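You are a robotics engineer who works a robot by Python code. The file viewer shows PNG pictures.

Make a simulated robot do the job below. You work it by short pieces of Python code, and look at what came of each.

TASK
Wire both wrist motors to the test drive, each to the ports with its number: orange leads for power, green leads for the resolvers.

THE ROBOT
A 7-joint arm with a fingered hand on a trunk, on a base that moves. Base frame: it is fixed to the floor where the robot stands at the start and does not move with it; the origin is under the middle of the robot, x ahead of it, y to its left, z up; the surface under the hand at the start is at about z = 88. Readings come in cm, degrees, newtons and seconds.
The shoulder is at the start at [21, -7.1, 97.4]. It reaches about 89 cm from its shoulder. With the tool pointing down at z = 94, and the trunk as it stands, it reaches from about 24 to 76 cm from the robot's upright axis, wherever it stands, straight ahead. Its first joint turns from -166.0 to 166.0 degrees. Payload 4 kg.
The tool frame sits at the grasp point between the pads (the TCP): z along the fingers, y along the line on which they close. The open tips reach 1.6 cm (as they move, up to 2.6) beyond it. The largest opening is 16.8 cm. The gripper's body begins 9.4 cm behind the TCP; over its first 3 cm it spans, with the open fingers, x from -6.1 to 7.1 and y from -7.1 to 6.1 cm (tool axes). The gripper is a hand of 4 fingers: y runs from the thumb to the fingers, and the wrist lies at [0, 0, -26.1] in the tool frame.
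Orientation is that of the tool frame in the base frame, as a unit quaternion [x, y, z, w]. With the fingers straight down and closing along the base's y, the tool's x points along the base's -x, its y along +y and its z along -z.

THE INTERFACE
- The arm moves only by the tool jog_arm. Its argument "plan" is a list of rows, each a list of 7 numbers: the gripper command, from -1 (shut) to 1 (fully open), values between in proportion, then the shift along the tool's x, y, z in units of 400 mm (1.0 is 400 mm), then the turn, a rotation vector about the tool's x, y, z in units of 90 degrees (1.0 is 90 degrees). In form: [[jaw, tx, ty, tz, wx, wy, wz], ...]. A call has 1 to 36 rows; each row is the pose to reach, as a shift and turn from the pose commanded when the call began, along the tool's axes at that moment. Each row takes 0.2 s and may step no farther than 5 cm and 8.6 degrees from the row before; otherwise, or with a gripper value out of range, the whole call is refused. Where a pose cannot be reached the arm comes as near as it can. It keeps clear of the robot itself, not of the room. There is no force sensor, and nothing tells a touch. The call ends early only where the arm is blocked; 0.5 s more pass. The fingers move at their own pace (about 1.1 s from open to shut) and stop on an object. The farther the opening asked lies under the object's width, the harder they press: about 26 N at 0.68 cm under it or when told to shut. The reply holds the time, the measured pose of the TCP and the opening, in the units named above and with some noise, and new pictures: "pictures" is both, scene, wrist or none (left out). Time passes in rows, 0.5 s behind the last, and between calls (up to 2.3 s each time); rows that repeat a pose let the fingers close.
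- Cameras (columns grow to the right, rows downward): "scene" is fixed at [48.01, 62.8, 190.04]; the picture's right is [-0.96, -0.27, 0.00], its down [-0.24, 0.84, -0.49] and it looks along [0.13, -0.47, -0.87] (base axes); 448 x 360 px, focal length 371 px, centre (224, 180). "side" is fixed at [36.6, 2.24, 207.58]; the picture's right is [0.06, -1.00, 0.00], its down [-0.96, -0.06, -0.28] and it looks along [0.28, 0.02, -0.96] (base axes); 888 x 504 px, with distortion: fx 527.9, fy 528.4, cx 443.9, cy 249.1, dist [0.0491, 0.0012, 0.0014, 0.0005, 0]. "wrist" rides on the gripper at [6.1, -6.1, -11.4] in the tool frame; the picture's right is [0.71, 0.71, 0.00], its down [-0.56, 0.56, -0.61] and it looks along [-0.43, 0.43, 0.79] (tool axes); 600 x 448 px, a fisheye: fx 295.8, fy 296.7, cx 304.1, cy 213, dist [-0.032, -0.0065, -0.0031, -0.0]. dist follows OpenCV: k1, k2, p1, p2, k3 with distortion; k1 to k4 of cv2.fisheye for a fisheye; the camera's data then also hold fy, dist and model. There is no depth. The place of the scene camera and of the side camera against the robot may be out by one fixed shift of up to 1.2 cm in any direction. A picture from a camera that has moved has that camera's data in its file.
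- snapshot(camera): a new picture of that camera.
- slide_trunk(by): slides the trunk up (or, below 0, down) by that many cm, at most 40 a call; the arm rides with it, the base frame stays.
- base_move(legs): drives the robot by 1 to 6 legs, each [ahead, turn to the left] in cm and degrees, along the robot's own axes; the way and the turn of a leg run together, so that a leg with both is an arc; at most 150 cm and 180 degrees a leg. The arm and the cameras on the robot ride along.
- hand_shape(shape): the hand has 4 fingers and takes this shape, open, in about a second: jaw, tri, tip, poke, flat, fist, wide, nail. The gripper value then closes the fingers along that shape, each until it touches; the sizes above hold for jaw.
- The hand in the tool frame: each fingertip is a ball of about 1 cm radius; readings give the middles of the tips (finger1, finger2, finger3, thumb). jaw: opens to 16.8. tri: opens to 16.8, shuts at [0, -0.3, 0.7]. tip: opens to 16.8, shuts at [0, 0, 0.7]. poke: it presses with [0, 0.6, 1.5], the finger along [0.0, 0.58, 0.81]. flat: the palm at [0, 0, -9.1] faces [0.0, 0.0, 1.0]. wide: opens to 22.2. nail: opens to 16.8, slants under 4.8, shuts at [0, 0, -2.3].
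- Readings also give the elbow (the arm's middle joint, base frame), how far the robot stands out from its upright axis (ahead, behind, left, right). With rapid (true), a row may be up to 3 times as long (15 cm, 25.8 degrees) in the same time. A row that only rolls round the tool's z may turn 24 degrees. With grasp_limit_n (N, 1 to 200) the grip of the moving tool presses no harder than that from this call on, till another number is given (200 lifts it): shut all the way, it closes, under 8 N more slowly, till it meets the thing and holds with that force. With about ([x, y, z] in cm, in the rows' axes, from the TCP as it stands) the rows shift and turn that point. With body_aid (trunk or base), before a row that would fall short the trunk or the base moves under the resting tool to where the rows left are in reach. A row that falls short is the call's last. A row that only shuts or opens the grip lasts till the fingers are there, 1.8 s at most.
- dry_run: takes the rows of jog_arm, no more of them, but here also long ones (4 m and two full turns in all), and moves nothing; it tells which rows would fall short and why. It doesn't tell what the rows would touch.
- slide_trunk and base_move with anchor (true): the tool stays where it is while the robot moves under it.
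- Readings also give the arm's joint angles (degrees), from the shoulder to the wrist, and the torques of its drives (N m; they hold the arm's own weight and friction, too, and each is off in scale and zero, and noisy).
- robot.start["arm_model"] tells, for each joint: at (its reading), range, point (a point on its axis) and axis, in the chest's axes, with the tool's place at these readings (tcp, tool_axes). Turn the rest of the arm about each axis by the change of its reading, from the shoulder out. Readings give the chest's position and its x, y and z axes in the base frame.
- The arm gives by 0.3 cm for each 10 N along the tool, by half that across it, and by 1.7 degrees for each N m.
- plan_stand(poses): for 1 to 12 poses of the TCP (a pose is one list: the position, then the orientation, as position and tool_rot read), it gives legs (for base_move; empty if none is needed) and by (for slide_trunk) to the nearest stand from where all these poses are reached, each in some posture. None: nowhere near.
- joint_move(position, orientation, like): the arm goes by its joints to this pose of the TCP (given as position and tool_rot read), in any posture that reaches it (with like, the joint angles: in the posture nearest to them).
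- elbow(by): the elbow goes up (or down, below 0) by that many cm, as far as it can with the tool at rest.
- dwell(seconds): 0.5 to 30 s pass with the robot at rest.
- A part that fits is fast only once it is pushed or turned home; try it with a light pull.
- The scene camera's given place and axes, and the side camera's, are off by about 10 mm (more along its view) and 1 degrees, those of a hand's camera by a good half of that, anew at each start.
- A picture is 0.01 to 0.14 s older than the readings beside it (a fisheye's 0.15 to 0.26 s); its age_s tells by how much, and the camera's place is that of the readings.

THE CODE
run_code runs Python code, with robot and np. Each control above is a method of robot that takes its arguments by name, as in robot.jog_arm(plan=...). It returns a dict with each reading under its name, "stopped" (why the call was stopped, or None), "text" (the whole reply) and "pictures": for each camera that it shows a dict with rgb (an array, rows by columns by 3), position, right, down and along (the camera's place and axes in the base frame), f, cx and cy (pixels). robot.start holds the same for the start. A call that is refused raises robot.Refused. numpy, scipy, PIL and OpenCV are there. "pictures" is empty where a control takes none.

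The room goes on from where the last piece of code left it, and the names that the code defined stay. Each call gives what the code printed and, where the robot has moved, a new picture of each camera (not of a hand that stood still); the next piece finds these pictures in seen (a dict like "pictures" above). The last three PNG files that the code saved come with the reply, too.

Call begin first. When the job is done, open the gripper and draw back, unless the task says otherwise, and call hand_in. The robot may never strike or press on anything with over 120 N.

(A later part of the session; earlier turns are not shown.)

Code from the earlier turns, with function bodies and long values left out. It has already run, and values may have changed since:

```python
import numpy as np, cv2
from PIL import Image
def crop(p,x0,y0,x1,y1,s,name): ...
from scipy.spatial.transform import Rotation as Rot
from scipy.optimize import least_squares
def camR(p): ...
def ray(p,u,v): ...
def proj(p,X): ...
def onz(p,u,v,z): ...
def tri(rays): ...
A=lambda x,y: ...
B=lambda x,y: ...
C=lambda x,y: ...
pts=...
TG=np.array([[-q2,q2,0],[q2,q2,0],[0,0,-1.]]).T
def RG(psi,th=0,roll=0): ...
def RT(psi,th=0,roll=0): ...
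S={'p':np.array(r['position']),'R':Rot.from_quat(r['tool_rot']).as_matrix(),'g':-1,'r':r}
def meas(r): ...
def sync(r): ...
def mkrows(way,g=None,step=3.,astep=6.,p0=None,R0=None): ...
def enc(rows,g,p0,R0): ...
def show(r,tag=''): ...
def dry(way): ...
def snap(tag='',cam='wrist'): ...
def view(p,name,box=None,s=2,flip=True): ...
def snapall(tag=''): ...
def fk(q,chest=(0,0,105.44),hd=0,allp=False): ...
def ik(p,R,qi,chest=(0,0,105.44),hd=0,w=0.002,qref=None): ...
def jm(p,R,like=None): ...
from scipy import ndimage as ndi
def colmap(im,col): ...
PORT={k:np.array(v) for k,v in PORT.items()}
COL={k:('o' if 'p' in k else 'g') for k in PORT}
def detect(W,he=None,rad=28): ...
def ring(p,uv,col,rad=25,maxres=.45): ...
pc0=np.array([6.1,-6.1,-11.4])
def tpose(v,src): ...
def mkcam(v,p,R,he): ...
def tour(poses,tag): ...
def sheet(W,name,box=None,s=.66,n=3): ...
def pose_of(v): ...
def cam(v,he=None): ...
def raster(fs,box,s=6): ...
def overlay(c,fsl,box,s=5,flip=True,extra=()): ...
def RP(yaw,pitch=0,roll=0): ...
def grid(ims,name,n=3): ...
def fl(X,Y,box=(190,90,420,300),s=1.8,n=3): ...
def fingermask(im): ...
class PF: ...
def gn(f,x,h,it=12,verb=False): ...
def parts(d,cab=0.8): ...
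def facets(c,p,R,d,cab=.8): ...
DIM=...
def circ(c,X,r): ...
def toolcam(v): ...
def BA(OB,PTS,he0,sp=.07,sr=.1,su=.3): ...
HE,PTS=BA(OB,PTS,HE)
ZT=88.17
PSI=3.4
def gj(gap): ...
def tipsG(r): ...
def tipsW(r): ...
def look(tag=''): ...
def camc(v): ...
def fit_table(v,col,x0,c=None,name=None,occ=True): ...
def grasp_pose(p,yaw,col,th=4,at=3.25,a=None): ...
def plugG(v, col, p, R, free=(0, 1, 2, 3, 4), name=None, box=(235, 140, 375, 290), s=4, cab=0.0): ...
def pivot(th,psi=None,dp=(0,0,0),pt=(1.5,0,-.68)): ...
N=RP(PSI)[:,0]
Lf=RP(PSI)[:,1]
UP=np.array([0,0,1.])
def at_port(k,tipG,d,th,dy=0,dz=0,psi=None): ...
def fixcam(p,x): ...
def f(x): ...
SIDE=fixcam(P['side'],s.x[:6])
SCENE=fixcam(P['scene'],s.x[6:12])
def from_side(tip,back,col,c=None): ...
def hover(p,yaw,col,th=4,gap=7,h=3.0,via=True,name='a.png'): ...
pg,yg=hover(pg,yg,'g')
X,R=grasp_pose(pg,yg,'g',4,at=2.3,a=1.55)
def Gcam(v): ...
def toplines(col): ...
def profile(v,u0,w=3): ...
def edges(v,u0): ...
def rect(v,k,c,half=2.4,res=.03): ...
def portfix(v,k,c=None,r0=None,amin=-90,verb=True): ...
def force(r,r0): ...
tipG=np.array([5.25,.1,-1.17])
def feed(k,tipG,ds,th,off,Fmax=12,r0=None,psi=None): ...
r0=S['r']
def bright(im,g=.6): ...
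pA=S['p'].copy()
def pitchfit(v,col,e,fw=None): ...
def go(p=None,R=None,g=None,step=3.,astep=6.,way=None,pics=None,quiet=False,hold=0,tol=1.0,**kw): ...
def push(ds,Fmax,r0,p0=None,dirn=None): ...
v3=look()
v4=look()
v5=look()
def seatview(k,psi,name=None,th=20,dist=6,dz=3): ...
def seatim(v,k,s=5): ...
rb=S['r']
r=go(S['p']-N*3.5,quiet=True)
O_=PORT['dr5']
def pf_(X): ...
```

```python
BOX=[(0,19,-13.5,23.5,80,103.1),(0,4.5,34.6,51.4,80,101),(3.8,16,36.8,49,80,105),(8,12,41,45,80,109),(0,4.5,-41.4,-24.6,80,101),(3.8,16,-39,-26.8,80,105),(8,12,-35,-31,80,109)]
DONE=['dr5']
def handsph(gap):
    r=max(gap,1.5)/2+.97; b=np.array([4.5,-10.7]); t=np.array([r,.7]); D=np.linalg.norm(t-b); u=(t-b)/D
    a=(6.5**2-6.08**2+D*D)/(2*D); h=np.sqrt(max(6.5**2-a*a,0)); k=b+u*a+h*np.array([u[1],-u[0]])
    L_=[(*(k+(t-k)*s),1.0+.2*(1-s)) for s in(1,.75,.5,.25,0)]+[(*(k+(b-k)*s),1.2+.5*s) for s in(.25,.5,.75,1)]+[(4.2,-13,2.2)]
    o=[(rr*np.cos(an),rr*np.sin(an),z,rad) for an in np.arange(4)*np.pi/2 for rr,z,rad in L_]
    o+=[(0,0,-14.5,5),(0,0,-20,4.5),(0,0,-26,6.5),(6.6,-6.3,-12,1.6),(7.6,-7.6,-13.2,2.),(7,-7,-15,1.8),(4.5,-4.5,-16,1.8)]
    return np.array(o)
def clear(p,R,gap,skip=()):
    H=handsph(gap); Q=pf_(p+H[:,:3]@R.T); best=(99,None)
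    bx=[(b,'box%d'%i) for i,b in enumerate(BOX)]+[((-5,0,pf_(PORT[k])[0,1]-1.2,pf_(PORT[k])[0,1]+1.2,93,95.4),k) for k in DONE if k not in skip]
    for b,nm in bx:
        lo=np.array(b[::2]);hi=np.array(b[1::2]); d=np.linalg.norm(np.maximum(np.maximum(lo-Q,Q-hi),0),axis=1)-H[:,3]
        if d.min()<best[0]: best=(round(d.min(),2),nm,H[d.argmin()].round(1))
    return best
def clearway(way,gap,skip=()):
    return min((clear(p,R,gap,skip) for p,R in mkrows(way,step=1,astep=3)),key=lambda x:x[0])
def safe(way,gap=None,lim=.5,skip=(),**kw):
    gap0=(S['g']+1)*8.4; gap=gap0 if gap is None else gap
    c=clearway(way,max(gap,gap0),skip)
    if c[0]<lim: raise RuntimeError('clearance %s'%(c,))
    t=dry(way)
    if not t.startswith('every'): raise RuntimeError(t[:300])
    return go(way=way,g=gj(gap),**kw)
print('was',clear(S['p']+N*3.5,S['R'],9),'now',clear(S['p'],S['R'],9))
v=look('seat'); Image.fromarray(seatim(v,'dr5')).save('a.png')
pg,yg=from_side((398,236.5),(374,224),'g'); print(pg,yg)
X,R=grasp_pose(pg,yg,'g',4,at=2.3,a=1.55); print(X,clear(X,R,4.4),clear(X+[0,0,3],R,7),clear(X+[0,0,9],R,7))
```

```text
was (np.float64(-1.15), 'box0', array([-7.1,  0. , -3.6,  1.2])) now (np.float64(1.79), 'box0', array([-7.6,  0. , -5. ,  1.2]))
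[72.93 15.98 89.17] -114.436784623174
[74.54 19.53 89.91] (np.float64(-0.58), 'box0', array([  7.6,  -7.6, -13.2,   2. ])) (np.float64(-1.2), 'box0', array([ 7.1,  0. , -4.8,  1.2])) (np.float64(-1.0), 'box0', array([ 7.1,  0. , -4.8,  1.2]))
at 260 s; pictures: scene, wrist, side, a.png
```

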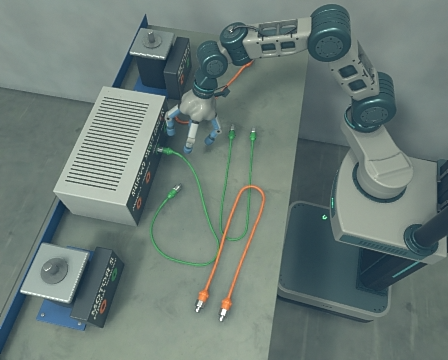

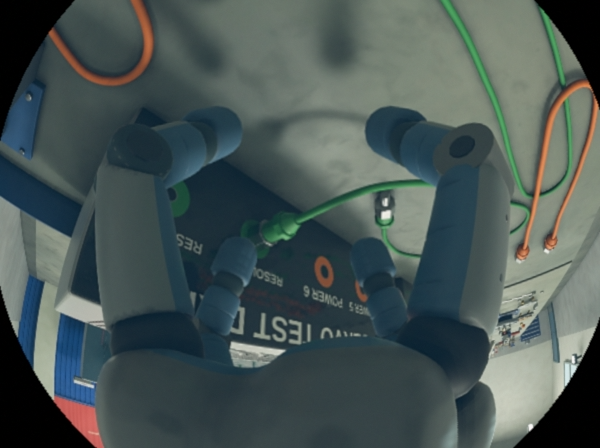

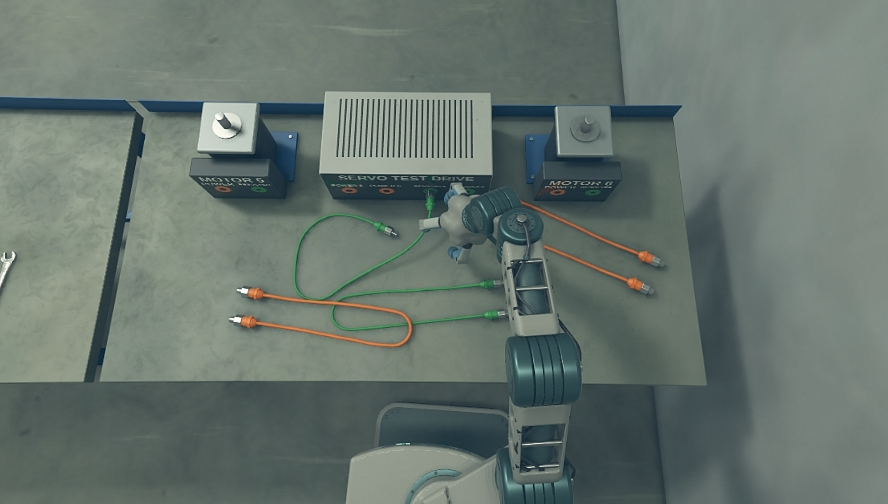

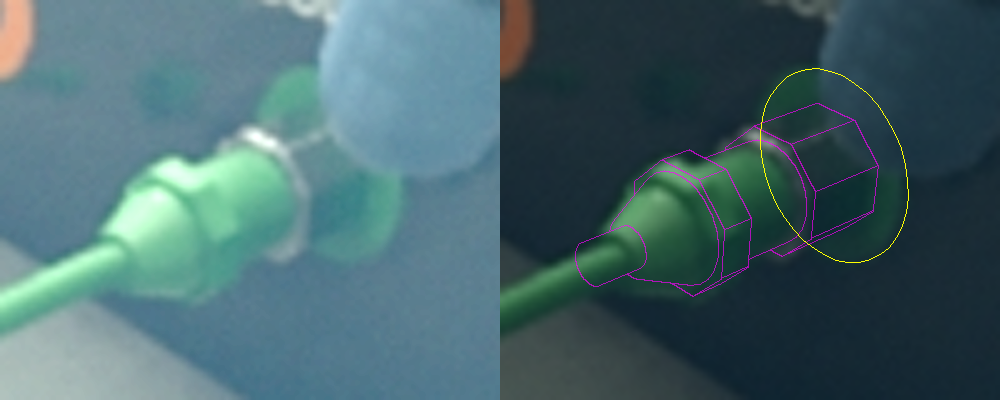

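```python
def grasp_pose(p,yaw,col,th=4,at=2.3,a=None,roll=0):
    if a is None: a=1.55 if col=='g' else 1.72
    G=RG(yaw,th,roll); f=RP(yaw)[:,0]
    X=p-f*at-G@np.array([a,0,-.68])
    low=min((G@np.array([sx*a,sy*a,-.68]))[2] for sx in(-1,1) for sy in(-1,1))
    X[2]=ZT+1.0-low-.05
    return X,G@TG.T
for th,roll in((4,0),(3,4),(3,6),(2,6),(2,8),(3,-6)):
    X,R=grasp_pose(pg,yg,'g',th,roll=roll); G=R@TG
    print(th,roll,X,'pinch above axis',round((X+G@[1.5,0,-.68])[2]-89.17,2),clear(X,R,4.2),clear(X+[0,0,2.5],R,4.2)[0])
X,R=grasp_pose(pg,yg,'g',3,roll=6)
print(ik(X,R,np.array([15,-50,40,70,20,70,80.]),np.array(S['r']['chest position'])))
```

```text
4 0 [74.54 19.53 89.91] pinch above axis 0.16 (np.float64(-0.58), 'box0', array([  7.6,  -7.6, -13.2,   2. ])) -0.5
3 4 [74.5  19.54 89.99] pinch above axis 0.22 (np.float64(-0.15), 'box0', array([ 6.3,  0. , -4.5,  1.2])) -0.15
3 6 [74.48 19.54 90.04] pinch above axis 0.27 (np.float64(0.01), 'box0', array([ 6.3,  0. , -4.5,  1.2])) 0.01
2 6 [74.48 19.54 90.01] pinch above axis 0.22 (np.float64(0.06), 'box0', array([ 6.3,  0. , -4.5,  1.2])) 0.06
2 8 [74.46 19.54 90.06] pinch above axis 0.27 (np.float64(0.23), 'box0', array([ 6.3,  0. , -4.5,  1.2])) 0.23
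3 -6 [74.6  19.49 90.04] pinch above axis 0.27 (np.float64(-1.69), 'box0', array([  7.6,  -7.6, -13.2,   2. ])) -0.88
(array([  2.11, -33.47,  40.41,  80.69,  12.4 ,  57.4 ,  90.41]), np.float64(0.0001862064511741342))
at 260 s; pictures: none, as the robot has not moved
```

```python
def locate(v,p,yaw,col,name='a.png',rng=1.2):
    c=camc(v)
    best=None; z=ZT+(1.22 if col=='o' else 1.0); m=colmap(cv2.GaussianBlur(v['rgb'],(0,0),.8),col); m=np.clip(m/(60 if col=='o' else 28),0,1)
    d=DIM[col]; ins=np.array([[-2,0,.8],[-2.5,0,.8],[-3.2,.85*d[8],0],[-3.2,-.85*d[8],0],[-3.2,0,d[7]],[-4,0,.5],[-5,0,0],[-5.6,0,0],[-2.4,.75*d[7],0.2],[-2.4,-.75*d[7],0.2]])
    outs=np.array([[-.9,0,d[6]*.92],[-1.3,0,d[6]*.92],[-5.3,.9,0],[-5.3,-.9,0],[-3.2,d[8]+.35,0],[-3.2,-d[8]-.35,0],[-2.2,d[7]+.35,0],[-2.2,-d[7]-.35,0]])
    for dyaw in np.arange(-18,18.1,3):
        Rp=RP(yaw+dyaw); gx,gy=np.meshgrid(np.arange(-rng,rng+.01,.1),np.arange(-rng,rng+.01,.1)); O=np.c_[p[0]+gx.ravel(),p[1]+gy.ravel(),np.full(gx.size,z)]
        U=proj(c,(O[:,None]+(np.vstack([ins,outs])@Rp.T)[None]).reshape(-1,3)); val=ndi.map_coordinates(m,[U[:,1],U[:,0]],order=1).reshape(len(O),-1)
        sc=val[:,:len(ins)].sum(1)-val[:,len(ins):].sum(1); i=sc.argmax()
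        if best is None or sc[i]>best[0]: best=(sc[i],O[i],yaw+dyaw)
    p,yaw,im=fit_table(v,col,[best[1][0],best[1][1],best[2],0,0],c,name)
    return p,yaw
def turned(p,yaw,dy): return p-RP(yaw)[:,0]*2.3+RP(yaw+dy)[:,0]*2.3,yaw+dy
X,R=grasp_pose(*turned(pg,yg,10),'g',2.5,roll=6); print(X,clear(X,R,4.4))
H=X-N*1.2+UP*4
safe([([70,4,102],RT(30,10)),([68,14,102],RT(-50,5)),(H-N*3+UP*5,R),(H,R)],6.5,lim=.4)
v=look('pre'); pg,yg=locate(v,pg,yg,'g')
X,R=grasp_pose(*turned(pg,yg,10),'g',2.5,roll=6); print(X,clear(X,R,4.4))
```

```text
[74.22 19.62 90.02] (np.float64(0.71), 'box0', array([ 6.4,  0. , -4.5,  1.2]))
 t 266.3 p [73.05 19.35 94.05] psi,roll,th [-104.32    5.84    2.61] err [ 0.03 -0.2   0.03] gap 6.47 q [34.0, -73.6, 52.0, 53.0, 21.2, 72.5, 78.7] chest 110.54 
plug [73.26 16.43 89.17] yaw,pitch,roll [-113.59    0.      0.94] rms 0.332
[74.49 20.09 90.02] (np.float64(0.46), 'box0', array([ 6.4,  0. , -4.5,  1.2]))
at 267 s; pictures: scene, wrist, side, a.png
```

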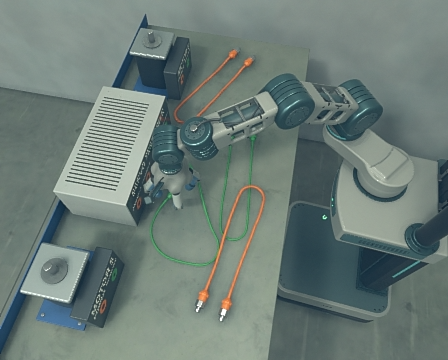

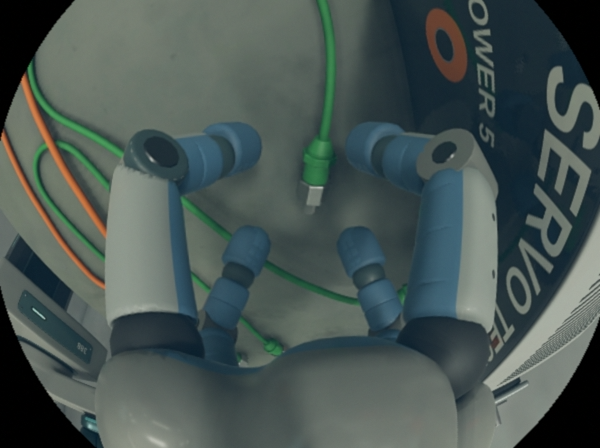

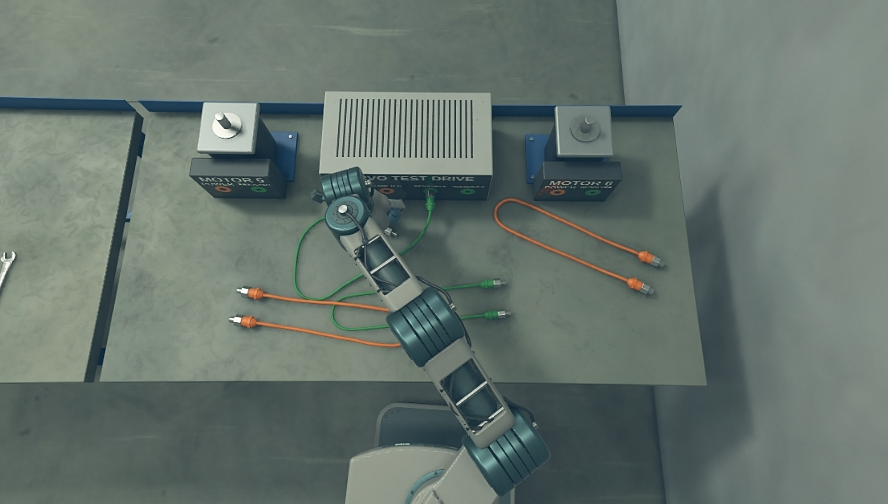

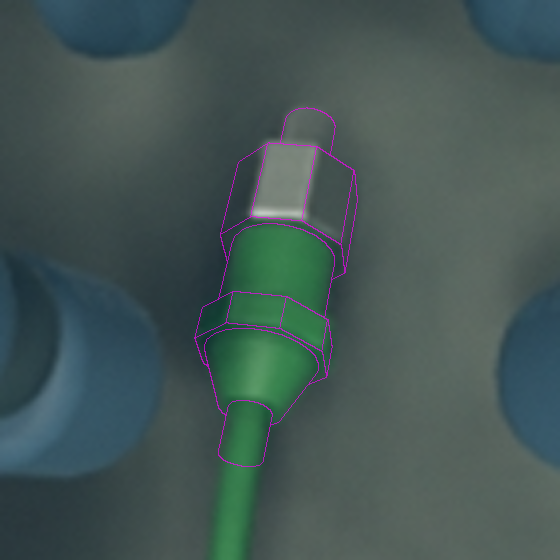

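```python
def grab(X,R,col,lift=(0,0,3),u0=303,pre=None):
    o=0 if col=='g' else .6
    go(g=gj(4.4+o),hold=3,quiet=True)
    go(X+[0,0,2.4],R,quiet=True,step=1.5); r0=S['r']
    r=go(X+[0,0,.12],R,step=.6,quiet=True); print('down',force(r,r0),meas(r)[0]-S['p']); vs=[]
    r=go(X+[0,0,.05],R,g=gj(3.3+o),hold=4,quiet=True); vs.append(look('g0')); print(tipsG(S['r']).ravel(),edges(vs[-1],u0))
    r=go(g=-1,hold=5,quiet=True); print(tipsG(r).ravel(),force(r,r0))
    go(X+[0,0,.8],R,step=.4,quiet=True); r=go(X+np.array(lift),R,step=.8,quiet=True); vs.append(look('g1')); print(tipsG(S['r']).ravel(),edges(vs[-1],u0))
    grid([view(v,None,(255,150,355,285),4) for v in vs],'a.png',2)
    return vs
vs2=grab(X,R,'g',lift=-N*2+UP*3)
```

```text
down [-0.04  0.38 -0.48] [ 0.06 -0.22  0.05]
[-1.87  1.77 -0.59  1.8   1.9  -0.66  1.75 -1.71 -0.59 -1.85 -1.91 -0.69] [(183.5, 4.0), (191.0, 5.5), (208.5, -4.0), (211.0, -4.2), (213.75, 9.9), (216.5, -6.9), (238.75, -10.2), (241.0, 40.6), (243.5, -13.8), (259.75, -5.4), (265.25, -11.5)]
[-0.88  0.87 -0.71  1.46  1.44 -0.6   1.46 -1.5  -0.54 -0.86 -0.82 -0.7 ] [-0.07  0.78 -0.17]
[-0.86  0.86 -0.66  1.46  1.44 -0.6   1.46 -1.5  -0.54 -0.86 -0.82 -0.7 ] [(197.75, 8.0), (209.5, -6.4), (212.5, -6.4), (215.0, 12.2), (217.0, -4.7), (223.0, -4.3), (225.0, 3.3), (244.5, -13.9), (247.0, 52.6), (249.75, -10.6), (254.5, 2.4), (264.0, -3.1), (268.25, -26.2), (272.0, 2.0), (275.25, 2.9), (279.75, -13.7)]
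at 278 s; pictures: scene, wrist, side, a.png
```

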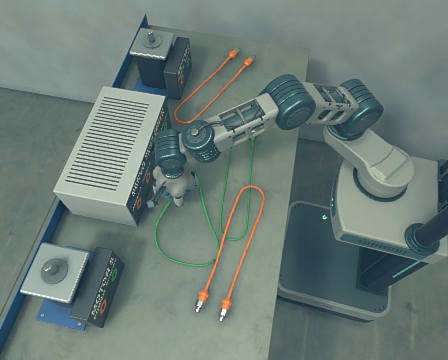

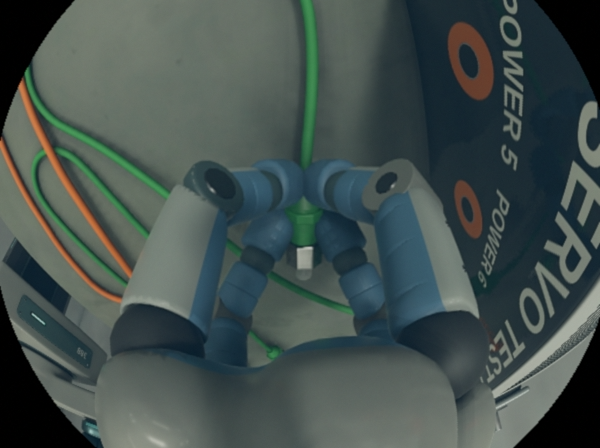

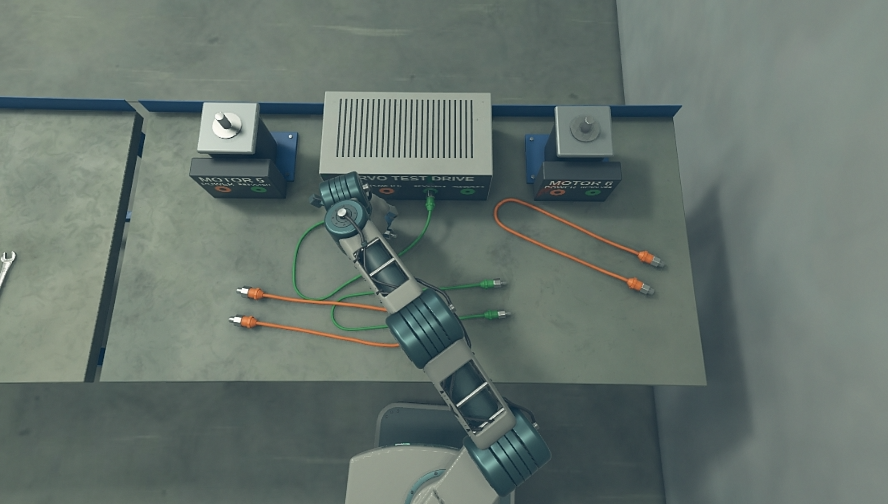

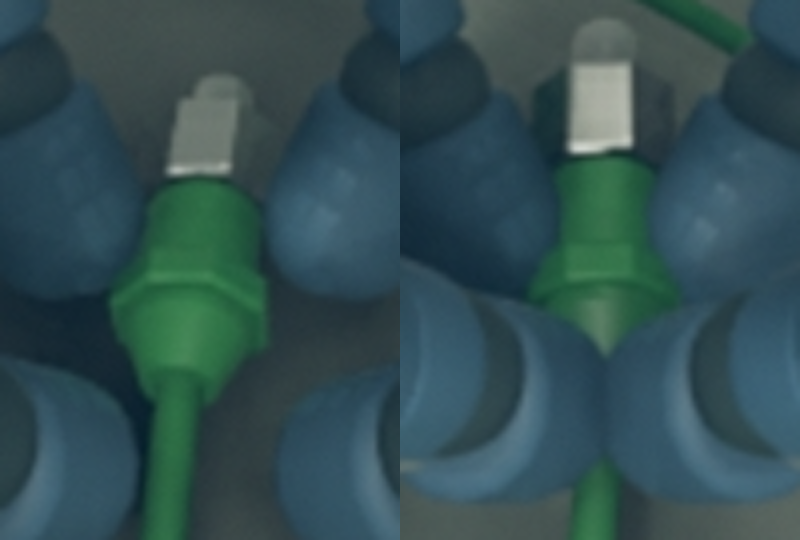

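```python
pitchfit(vs2[1],'g',[np.nan,215,223,247,268.25])
way=[([69,23,98],RT(-90,2,3)),([66,32,100],RT(-55,0)),([66,41,98],RT(-25,-3)),([66,43,92.5],RT(-20,-4))]
safe(way,0,step=1.5,astep=5)
v=look(); print(edges(v,303))
```

```text
nut front [ 3.87 -0.22] pitch 8.3 waist [ 1.5   0.   -0.57] res [-0.59  1.02 -0.63  0.19 -0.  ]
 t 283.0 p [66.18 42.83 92.56] psi,roll,th [-20.25  -0.08  -3.89] err [ 0.18 -0.17  0.06] gap 1.07 q [-9.9, -34.8, 61.5, 38.0, -24.2, 81.5, 43.8] chest 110.2 
[(170.75, -1.9), (208.0, 2.2), (211.25, -16.4), (236.5, 33.9), (238.75, -12.6), (242.0, -1.9), (243.5, 1.8), (247.0, -4.3), (250.5, -5.0), (254.5, -3.0), (261.5, 5.1), (270.5, 4.9), (275.75, 5.5), (282.25, -1.9)]
at 284 s; pictures: scene, wrist, side
```

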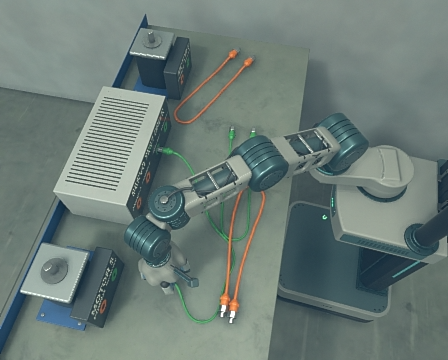

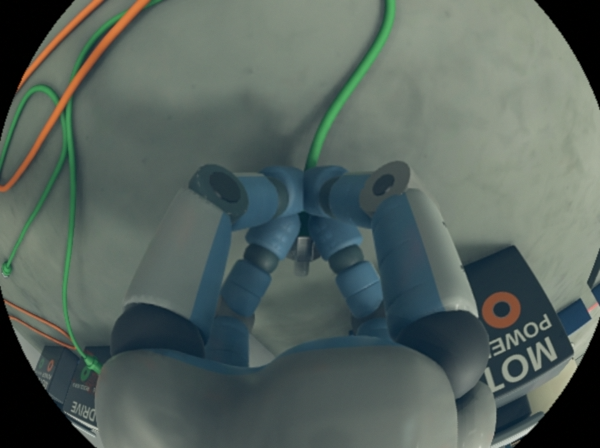

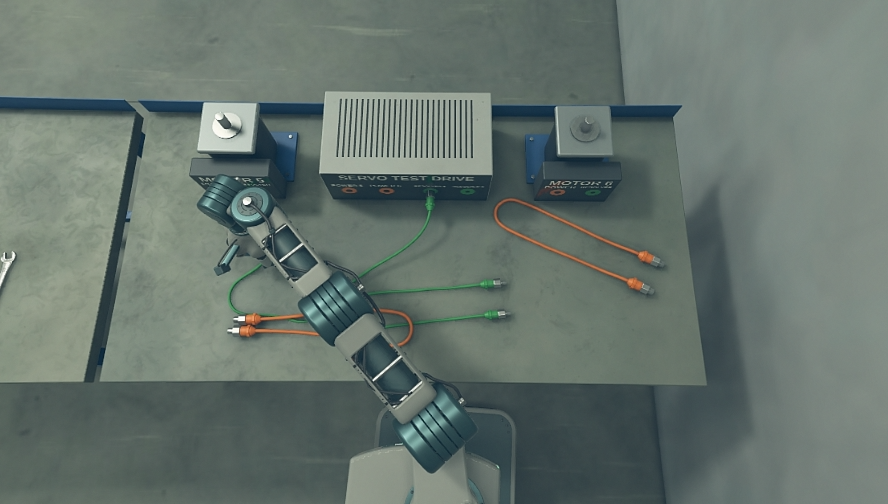

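```python
go([67.5,43,91.2],RT(-30,0),step=.7,astep=3); r0=S['r']
for z in (90.8,90.6,90.45,90.3,90.15):
    r=go([67.5,43,z],quiet=True); F=force(r,r0); print(z,F)
    if F[2]<-2.5: break
go(g=gj(3),hold=3,quiet=True); go(g=gj(5),hold=3,quiet=True); v1=look()
go(S['p']+[0,0,4],quiet=True,step=1); go(g=gj(9),hold=2,quiet=True); v=look()
```

```text
t 285.0 p [67.6  42.77 91.22] psi,roll,th [-29.89   0.02  -0.11] err [ 0.1  -0.23  0.02] gap 1.06 q [-2.1, -47.1, 73.1, 18.9, -7.0, 87.9, 41.0] chest 110.62 
90.8 [ 0.17  0.07 -0.83]
90.6 [ 0.25  1.13 -4.84]
at 294 s; pictures: scene, wrist, side
```

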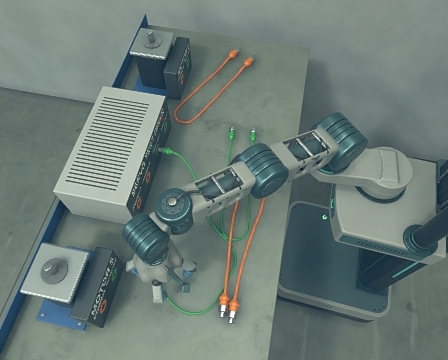

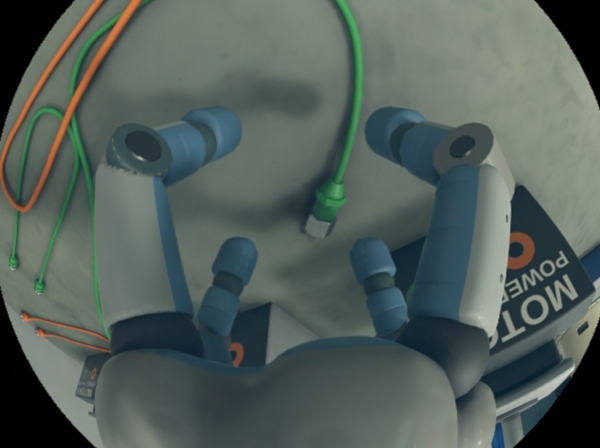

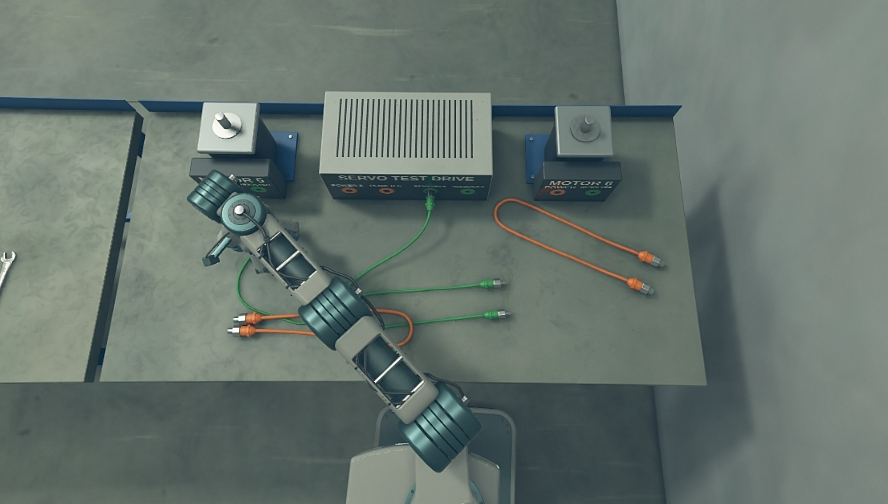

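```python
c=cam(v); a=onz(c,317,238,89.17); b=onz(c,337,181,89.17); d=(a-b)/np.linalg.norm(a-b); pg=b+d*4.45; yg=np.degrees(np.arctan2(d[1],d[0]))
pg,yg=locate(v,pg,yg,'g')
for p,R in [at_port('m5r',tipG,-1.3,17),at_port('m5p',tipG,-1.3,17),at_port('m5p',tipG,0,4),at_port('dp5',tipG,0,4),grasp_pose(pg,yg,'g'),grasp_pose(np.array([50,48,89.4]),88,'o')]:
    q,e=ik(p,R,np.array([15,-50,40,70,0,60,0.]),np.array([11,27,110.2]),3); print(p,np.round(q),round(e,2))
safe([([64,40,104],RT(-25,5)),([58,12,114],RT(0,10))],4)
r=robot.base_move(legs=[[-10,0],[0,90],[27,0],[0,-87],[10.5,0]]); print(r['stopped'],r['robot x, y, heading'])
r=robot.dwell(seconds=1); sync(r); show(r)
```

```text
plug [73.27 40.87 89.17] yaw,pitch,roll [-45.31   0.    -0.89] rms 0.29
[75.73 46.25 93.77] [ 22. -55.  31.  91.  12.  43. -22.] 0.0
[75.23 54.21 93.76] [  8. -46.  34.  87.  15.  45. -19.] 0.0
[73.98 54.13 94.98] [ -1. -30.  37.  77.   5.  63. -18.] 0.0
[75.71 25.73 94.99] [ 25. -29.  27.  92.   0.  57. -42.] 0.0
[70.53 43.64 89.91] [ 17. -46.  33.  95.   6.  52.  27.] 0.0
[49.86 43.94 89.92] [ 44. -92.  16. 121.  -3.  40. -80.] 0.0
 t 297.2 p [ 58.21  11.9  114.01] psi,roll,th [-0.09  0.14  9.87] err [ 0.21 -0.1   0.01] gap 4.0 q [67.9, -100.7, 31.2, 46.2, -51.0, 96.6, 38.4] chest 110.07 
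None [10.96, 27.6, 3.0]
 t 309.6 p [ 57.9   41.76 113.96] psi,roll,th [2.64 0.06 9.81] err [0. 0. 0.] gap 4.0 q [67.6, -100.4, 31.0, 46.5, -50.7, 96.8, 38.3] chest 109.85
at 310 s; pictures: scene, wrist, side, a.png
```

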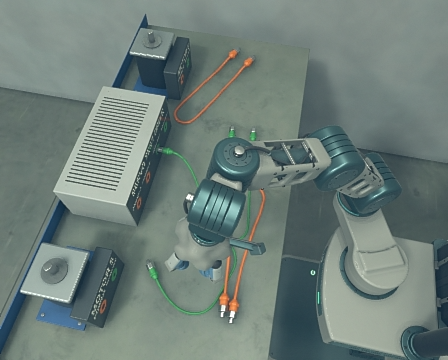

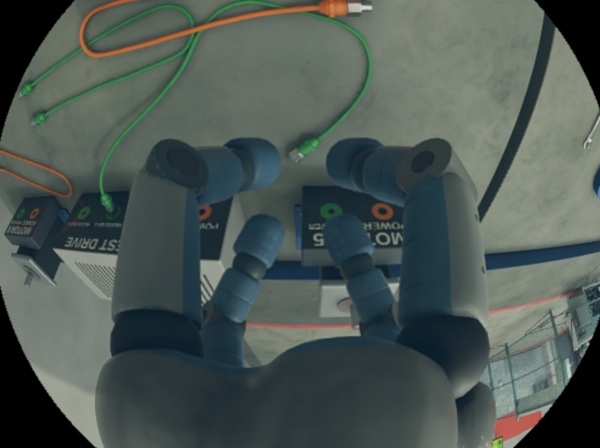

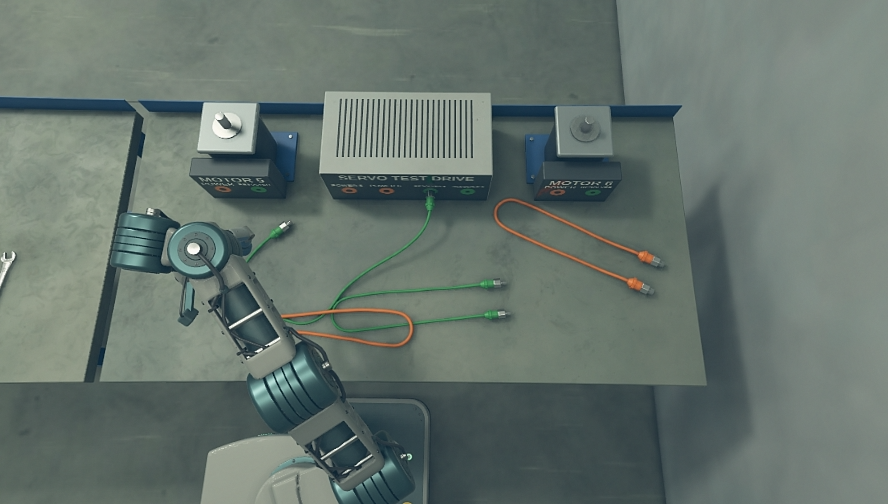

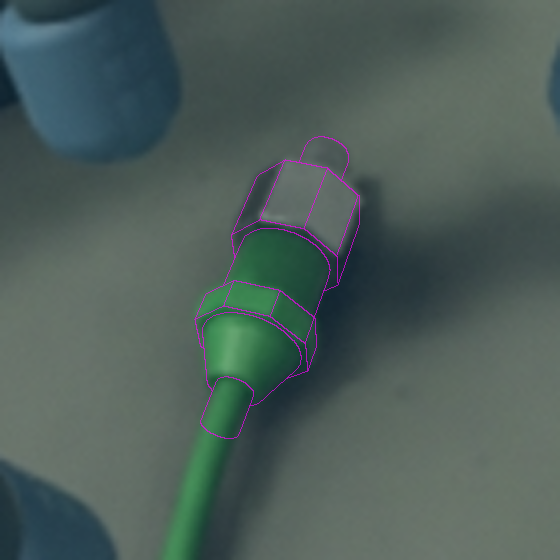

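```python
jm([62,44,108],RT(3,12))
def frameoff(poses,ks):
    o=[]
    for p,R in poses:
        safe([(p,R)],16.8,quiet=True); v=look('fo'); c=camc(v)
        print(' read-cmd',v['tp']-v['cmd'][0],np.degrees(Rot.from_matrix(v['tR']@v['cmd'][1].T).as_rotvec()))
        for k in ks:
            b=ring(v,proj(c,PORT[k]),COL[k],28)
            if b is not None: o.append((c,k,b[1]))
    s=least_squares(lambda x:np.concatenate([proj(c,PORT[k]+x)-uv for c,k,uv in o]),np.zeros(3)+1e-3)
    print('n',len(o),'offset',s.x,'rms',np.sqrt(np.mean(s.fun**2))); return s.x
frameoff([([68,50,99],RT(3,12)),([66,56,99],RT(-20,12)),([66,42,99],RT(25,12)),([67,30,100],RT(-15,12))],['m5p','m5r','dp5','dp6'])
```

```text
like [ 12.63 -53.03  -4.09 106.94  19.92  66.7  -23.63] 8.498154308991143e-06
 t 311.8 p [ 61.89  44.03 107.89] psi,roll,th [ 3.07  0.06 11.71] err [-0.11  0.03 -0.11] gap 4.0 q [11.6, -51.2, -4.3, 107.3, 19.0, 66.8, -23.8] chest 109.9 
 read-cmd [-0.04 -0.15  0.  ] [ 0.02 -0.07  0.07]
 read-cmd [-0.06 -0.01  0.09] [ 0.12 -0.08  0.16]
 read-cmd [0.15 0.11 0.09] [-0.04 -0.27 -0.06]
 read-cmd [ 0.08 -0.01  0.1 ] [ 0.15 -0.1   0.44]
n 10 offset [ 0.02 -0.02 -0.06] rms 0.47245237932773443
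at 322 s; pictures: scene, wrist, side
```

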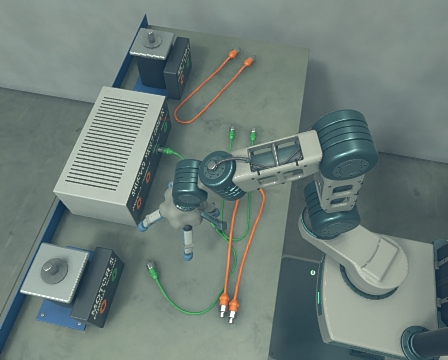

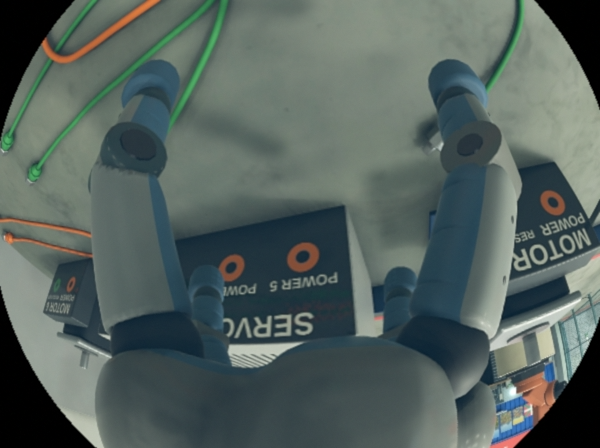

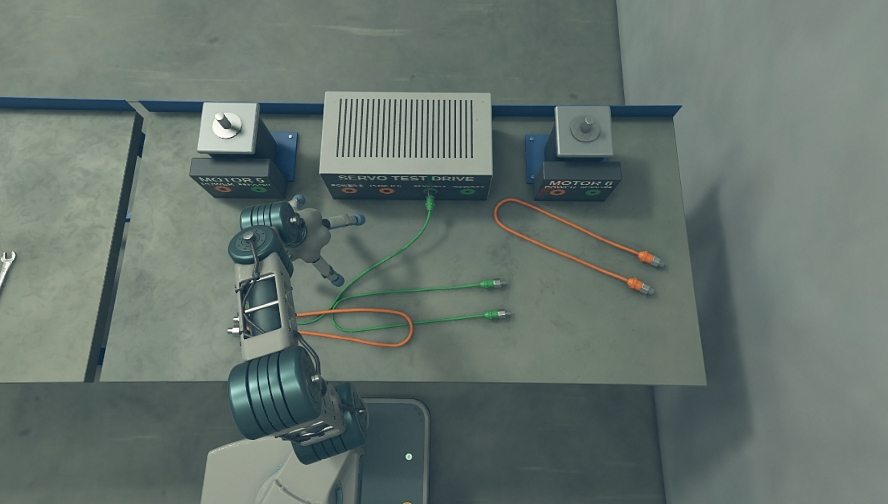

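```python
def hover(p,yaw,col,th=4,gap=7,h=3.0,pre=[],name='a.png',rng=1.2):
    X,R=grasp_pose(p,yaw,col,th)
    safe(list(pre)+[(np.r_[X[:2],max(98,X[2]+h)],R),(X+[0,0,h],R)],gap,quiet=True)
    v=look('pre'); return locate(v,p,yaw,col,name,rng)
def grab(X,R,col,lift=(0,0,3),u0=303,o=None,low=-.12):
    if o is None: o=0 if col=='g' else .6
    go(g=gj(4.4+o),hold=3,quiet=True)
    go(X+[0,0,2.4],R,quiet=True,step=1.5)
    r0=go(X+[0,0,.4],R,step=.6,quiet=True); vs=[]
    r=go(X+[0,0,.1],R,g=gj(3.5+o),hold=3,quiet=True)
    for dz in np.arange(0,low-.01,-.06):
        r=go(X+[0,0,dz],R,quiet=True); F=force(r,r0)
        if F[2]<-1.6: break
    print('dz',round(dz,2),F,meas(r)[0]-S['p'])
    vs.append(look('g0')); print(tipsG(S['r']).ravel(),edges(vs[-1],u0))
    r=go(g=-1,hold=5,quiet=True); print(tipsG(r).ravel(),force(r,r0))
    go(X+[0,0,.8],R,step=.4,quiet=True); r=go(X+np.array(lift),R,step=.8,quiet=True); vs.append(look('g1')); print(tipsG(S['r']).ravel(),edges(vs[-1],u0))
    grid([view(v,None,(255,150,355,285),4) for v in vs],'b.png',2)
    return vs
go(g=gj(7),hold=3,quiet=True)
pg,yg=hover(np.array([73.2,40.65,89.17]),-45.3,'g')
X,R=grasp_pose(pg,yg,'g'); print(clear(X,R,4.4))
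vs2=grab(X,R,'g')
```

```text
plug [73.38 40.7  89.17] yaw,pitch,roll [-46.03   0.    -1.5 ] rms 0.346
(np.float64(1.96), 'box1', array([ 0. ,  6.4, -4.5,  1.2]))
dz -0.06 [ 0.94  0.34 -3.33] [-0.04 -0.08  0.07]
[-1.94  1.89 -0.69  1.87  1.93 -0.63  1.89 -1.86 -0.68 -1.91 -1.87 -0.7 ] [(192.0, -7.7), (194.5, 20.7), (210.75, -7.6), (214.0, -11.5), (216.75, 14.9), (224.5, -5.6), (240.25, -14.8), (242.75, 43.6), (245.5, -28.2), (261.0, -5.0)]
[-1.01  1.01 -0.68  1.46  1.48 -0.61  1.51 -1.48 -0.47 -1.02 -0.98 -0.56] [-0.34 -0.02  0.82]
[-1.01  1.01 -0.68  1.46  1.48 -0.61  1.51 -1.48 -0.47 -1.02 -0.98 -0.56] [(195.0, -2.8), (197.5, 18.2), (204.25, 2.0), (209.5, 3.2), (213.75, -5.6), (217.25, -9.6), (219.75, 11.7), (227.25, -5.2), (243.25, -17.0), (245.75, 48.1), (248.0, -27.7), (251.5, 1.9), (263.75, -7.8), (267.0, -4.1), (282.75, 1.9)]
at 338 s; pictures: scene, wrist, side, a.png, b.png
```

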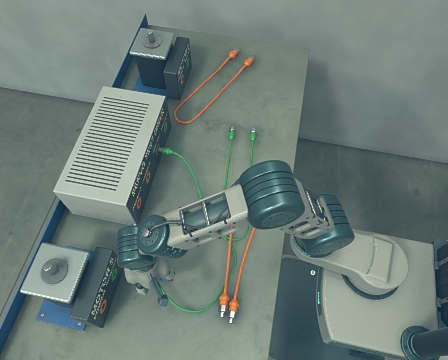

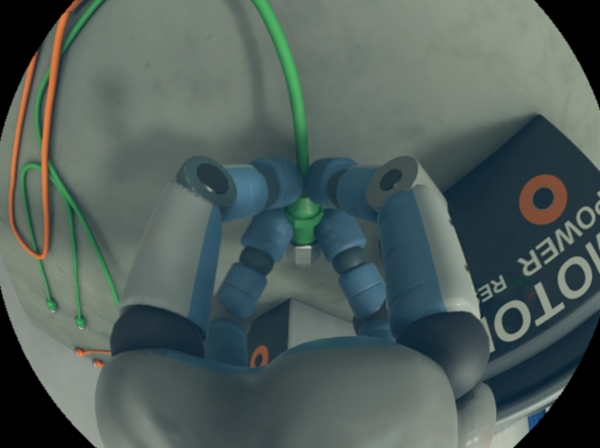

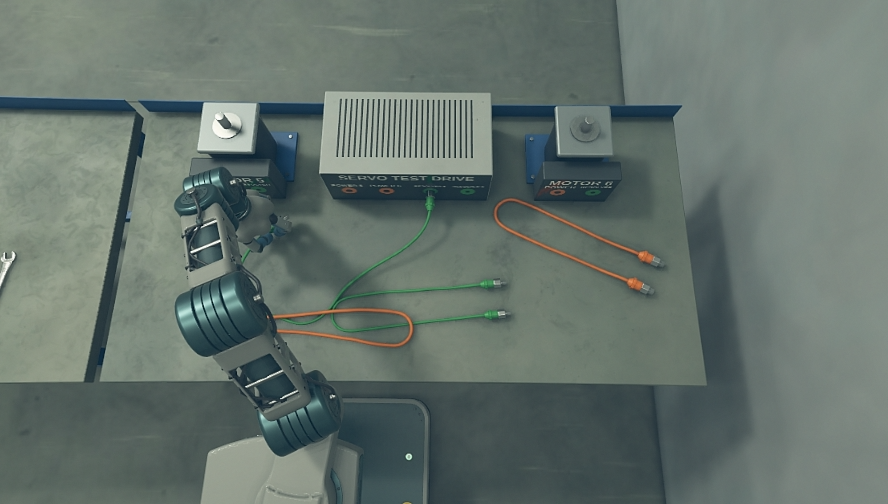

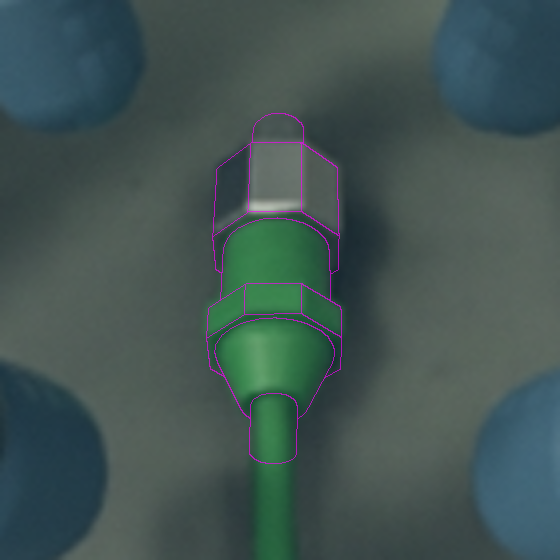

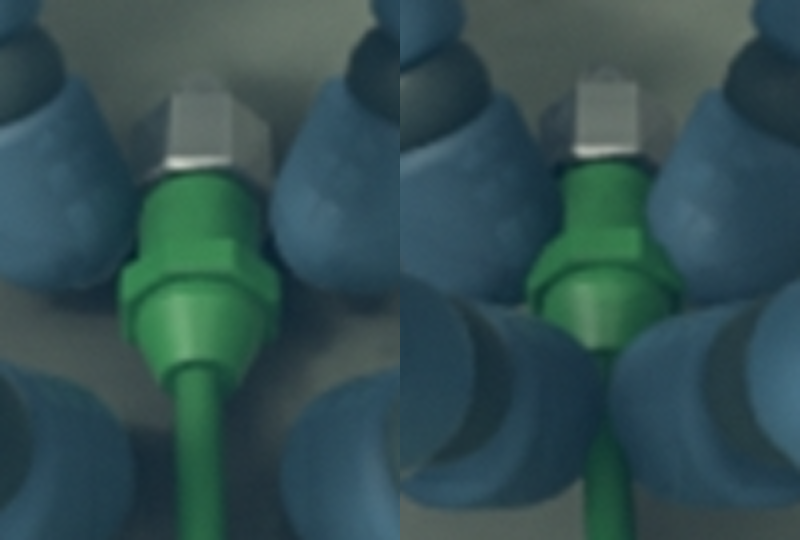

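```python
def lateral(v,col,x=(3.95,-1.05,-4)):
    # left offsets of collar and cone from the colour, and a picture
    c=Gcam(v); m=colmap(cv2.GaussianBlur(v['rgb'],(0,0),.6),col); d=DIM[col]; out=[]
    for s_,zz in((-3.55,0.1),(-4.0,0.2)):
        X=np.array([x[0],0,x[1]])+RP(0,x[2])@[s_,0,zz]; ys=np.arange(-2,2.001,.02); U=proj(c,X+np.outer(ys,[0,1,0]))
        pr=ndi.map_coordinates(m,[U[:,1],U[:,0]],order=1); th=(np.percentile(pr,75)+np.percentile(pr,10))/2; k=np.nonzero(pr>th)[0]
        out.append((round((ys[k[0]]+ys[k[-1]])/2,2),round(ys[k[-1]]-ys[k[0]],2)))
    return out
def approach(k,tipG,d,th=5,off=(0,0),pre=[],box=(260,180,350,310),pitch=-4,amin=-90,psi=None):
    safe(list(pre)+[at_port(k,tipG,d,th,*off,psi=psi)],0,lim=.2,step=1.5,astep=5,quiet=True); v=look('p'); off=portfix(v,k,amin=amin); print(edges(v,304)); print(lateral(v,COL[k]),tipsG(S['r']).ravel())
    c=Gcam(v); im=overlay(c,[facets(c,tipG-RP(0,pitch)@[DIM[COL[k]][0],0,0],RP(0,pitch),DIM[COL[k]])],box,6)
    return off,np.hstack([bright(overlay(c,[],box,6),.8),im])
tipG=np.array([5.30,0,-1.08])
off,im=approach('m5r',tipG,3,pre=[([69.5,45,95],RT(-20,5))]); Image.fromarray(im).save('a.png')
```

```text
port off (left,up) -0.03 0.006 r 1.696 n 90 res 0.005
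[(182.75, 2.6), (188.25, 1.8), (190.5, 2.0), (195.25, -8.0), (197.5, 17.7), (212.0, -2.1), (217.25, -11.2), (220.0, 7.6), (227.5, -5.9), (238.5, 1.9), (243.5, -11.4), (246.0, 33.3), (248.25, -12.6), (263.0, -3.9), (267.25, -2.9), (278.75, 2.0), (281.25, -11.9)]
[(np.float64(0.13), np.float64(1.58)), (np.float64(-0.47), np.float64(2.3))] [-1.01  1.01 -0.68  1.46  1.48 -0.61  1.51 -1.48 -0.47 -1.02 -0.98 -0.56]
at 342 s; pictures: scene, wrist, side, a.png
```

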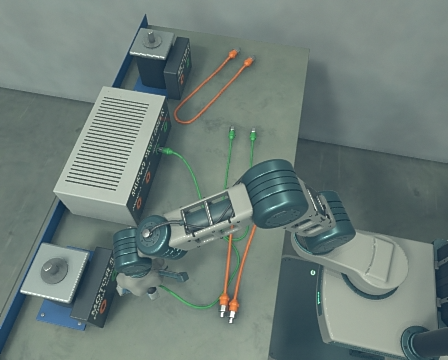

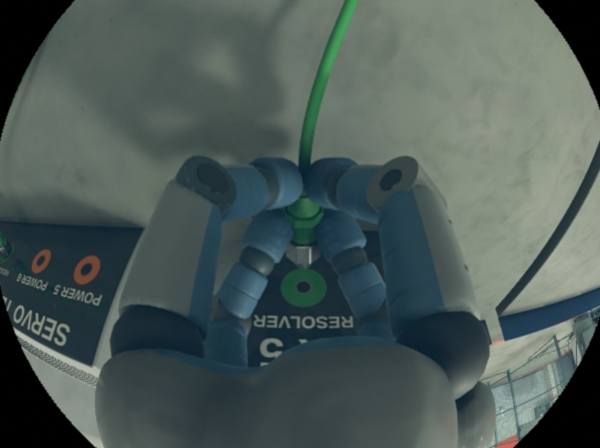

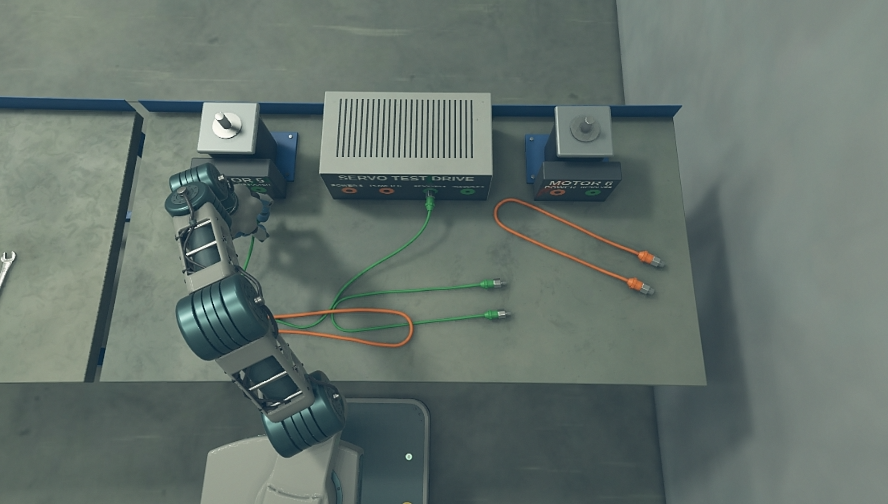

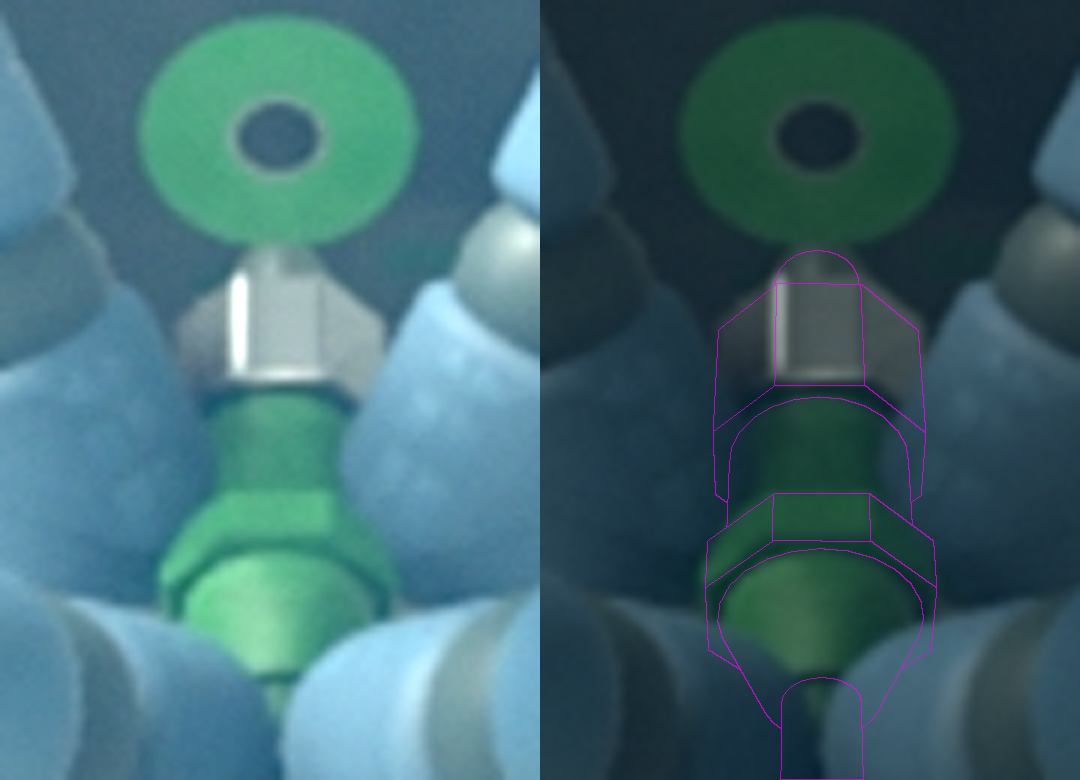

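```python
def feed(k,tipG,ds,th,off,Fmax=12,r0=None,psi=None):
    r0=r0 or S['r']
    for d in ds:
        r=go(*at_port(k,tipG,d,th,*off,psi=psi),quiet=True); F=force(r,r0); e=meas(r)[0]-S['p']
        print('d %.2f'%d,'F',np.round(F,1),'err',np.array([e@N,e@Lf,e[2]]),'depth~%.2f'%(-d-F[0]/19))
        if np.linalg.norm(F)>Fmax: break
    return d,F
go(*at_port('m5r',tipG,1.5,5,*off),quiet=True,step=.7); v=look(); off=portfix(v,'m5r',amin=-30)
go(*at_port('m5r',tipG,.6,5,*off),quiet=True,step=.5); r0=go(*at_port('m5r',tipG,.35,5,*off),quiet=True)
d,F=feed('m5r',tipG,np.arange(.15,-1.0,-.15),5,off,9,r0)
v=look(); print(edges(v,304))
```

```text
port off (left,up) 0.01 -0.019 r 1.692 n 60 res 0.006
d 0.15 F [ 0.1 -0.1  0. ] err [-0.05 -0.15  0.  ] depth~-0.15
d 0.00 F [0.3 0.1 0.3] err [ 0.01 -0.02 -0.01] depth~-0.01
d -0.15 F [ 1.  -0.5  0.8] err [-0.13 -0.   -0.15] depth~0.10
d -0.30 F [ 2.2 -0.2  1.8] err [-0.03  0.   -0.07] depth~0.19
d -0.45 F [ 3.6 -0.5  2.4] err [-0.21  0.05 -0.08] depth~0.26
d -0.60 F [ 3.7 -0.6  2.7] err [-0.07 -0.02  0.02] depth~0.41
d -0.75 F [ 5.  -0.9  2.6] err [-0.19 -0.03 -0.01] depth~0.48
d -0.90 F [ 8.  -0.5  3.3] err [-0.32 -0.02 -0.01] depth~0.48
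[(175.75, 2.0), (181.5, 2.4), (195.0, -4.4), (197.5, 16.0), (217.0, -11.8), (219.5, 5.8), (227.5, -5.8), (242.5, -5.2), (245.0, 14.4), (247.5, -6.2), (253.75, -3.4), (255.5, -3.4), (262.5, -3.4)]
at 349 s; pictures: scene, wrist, side
```

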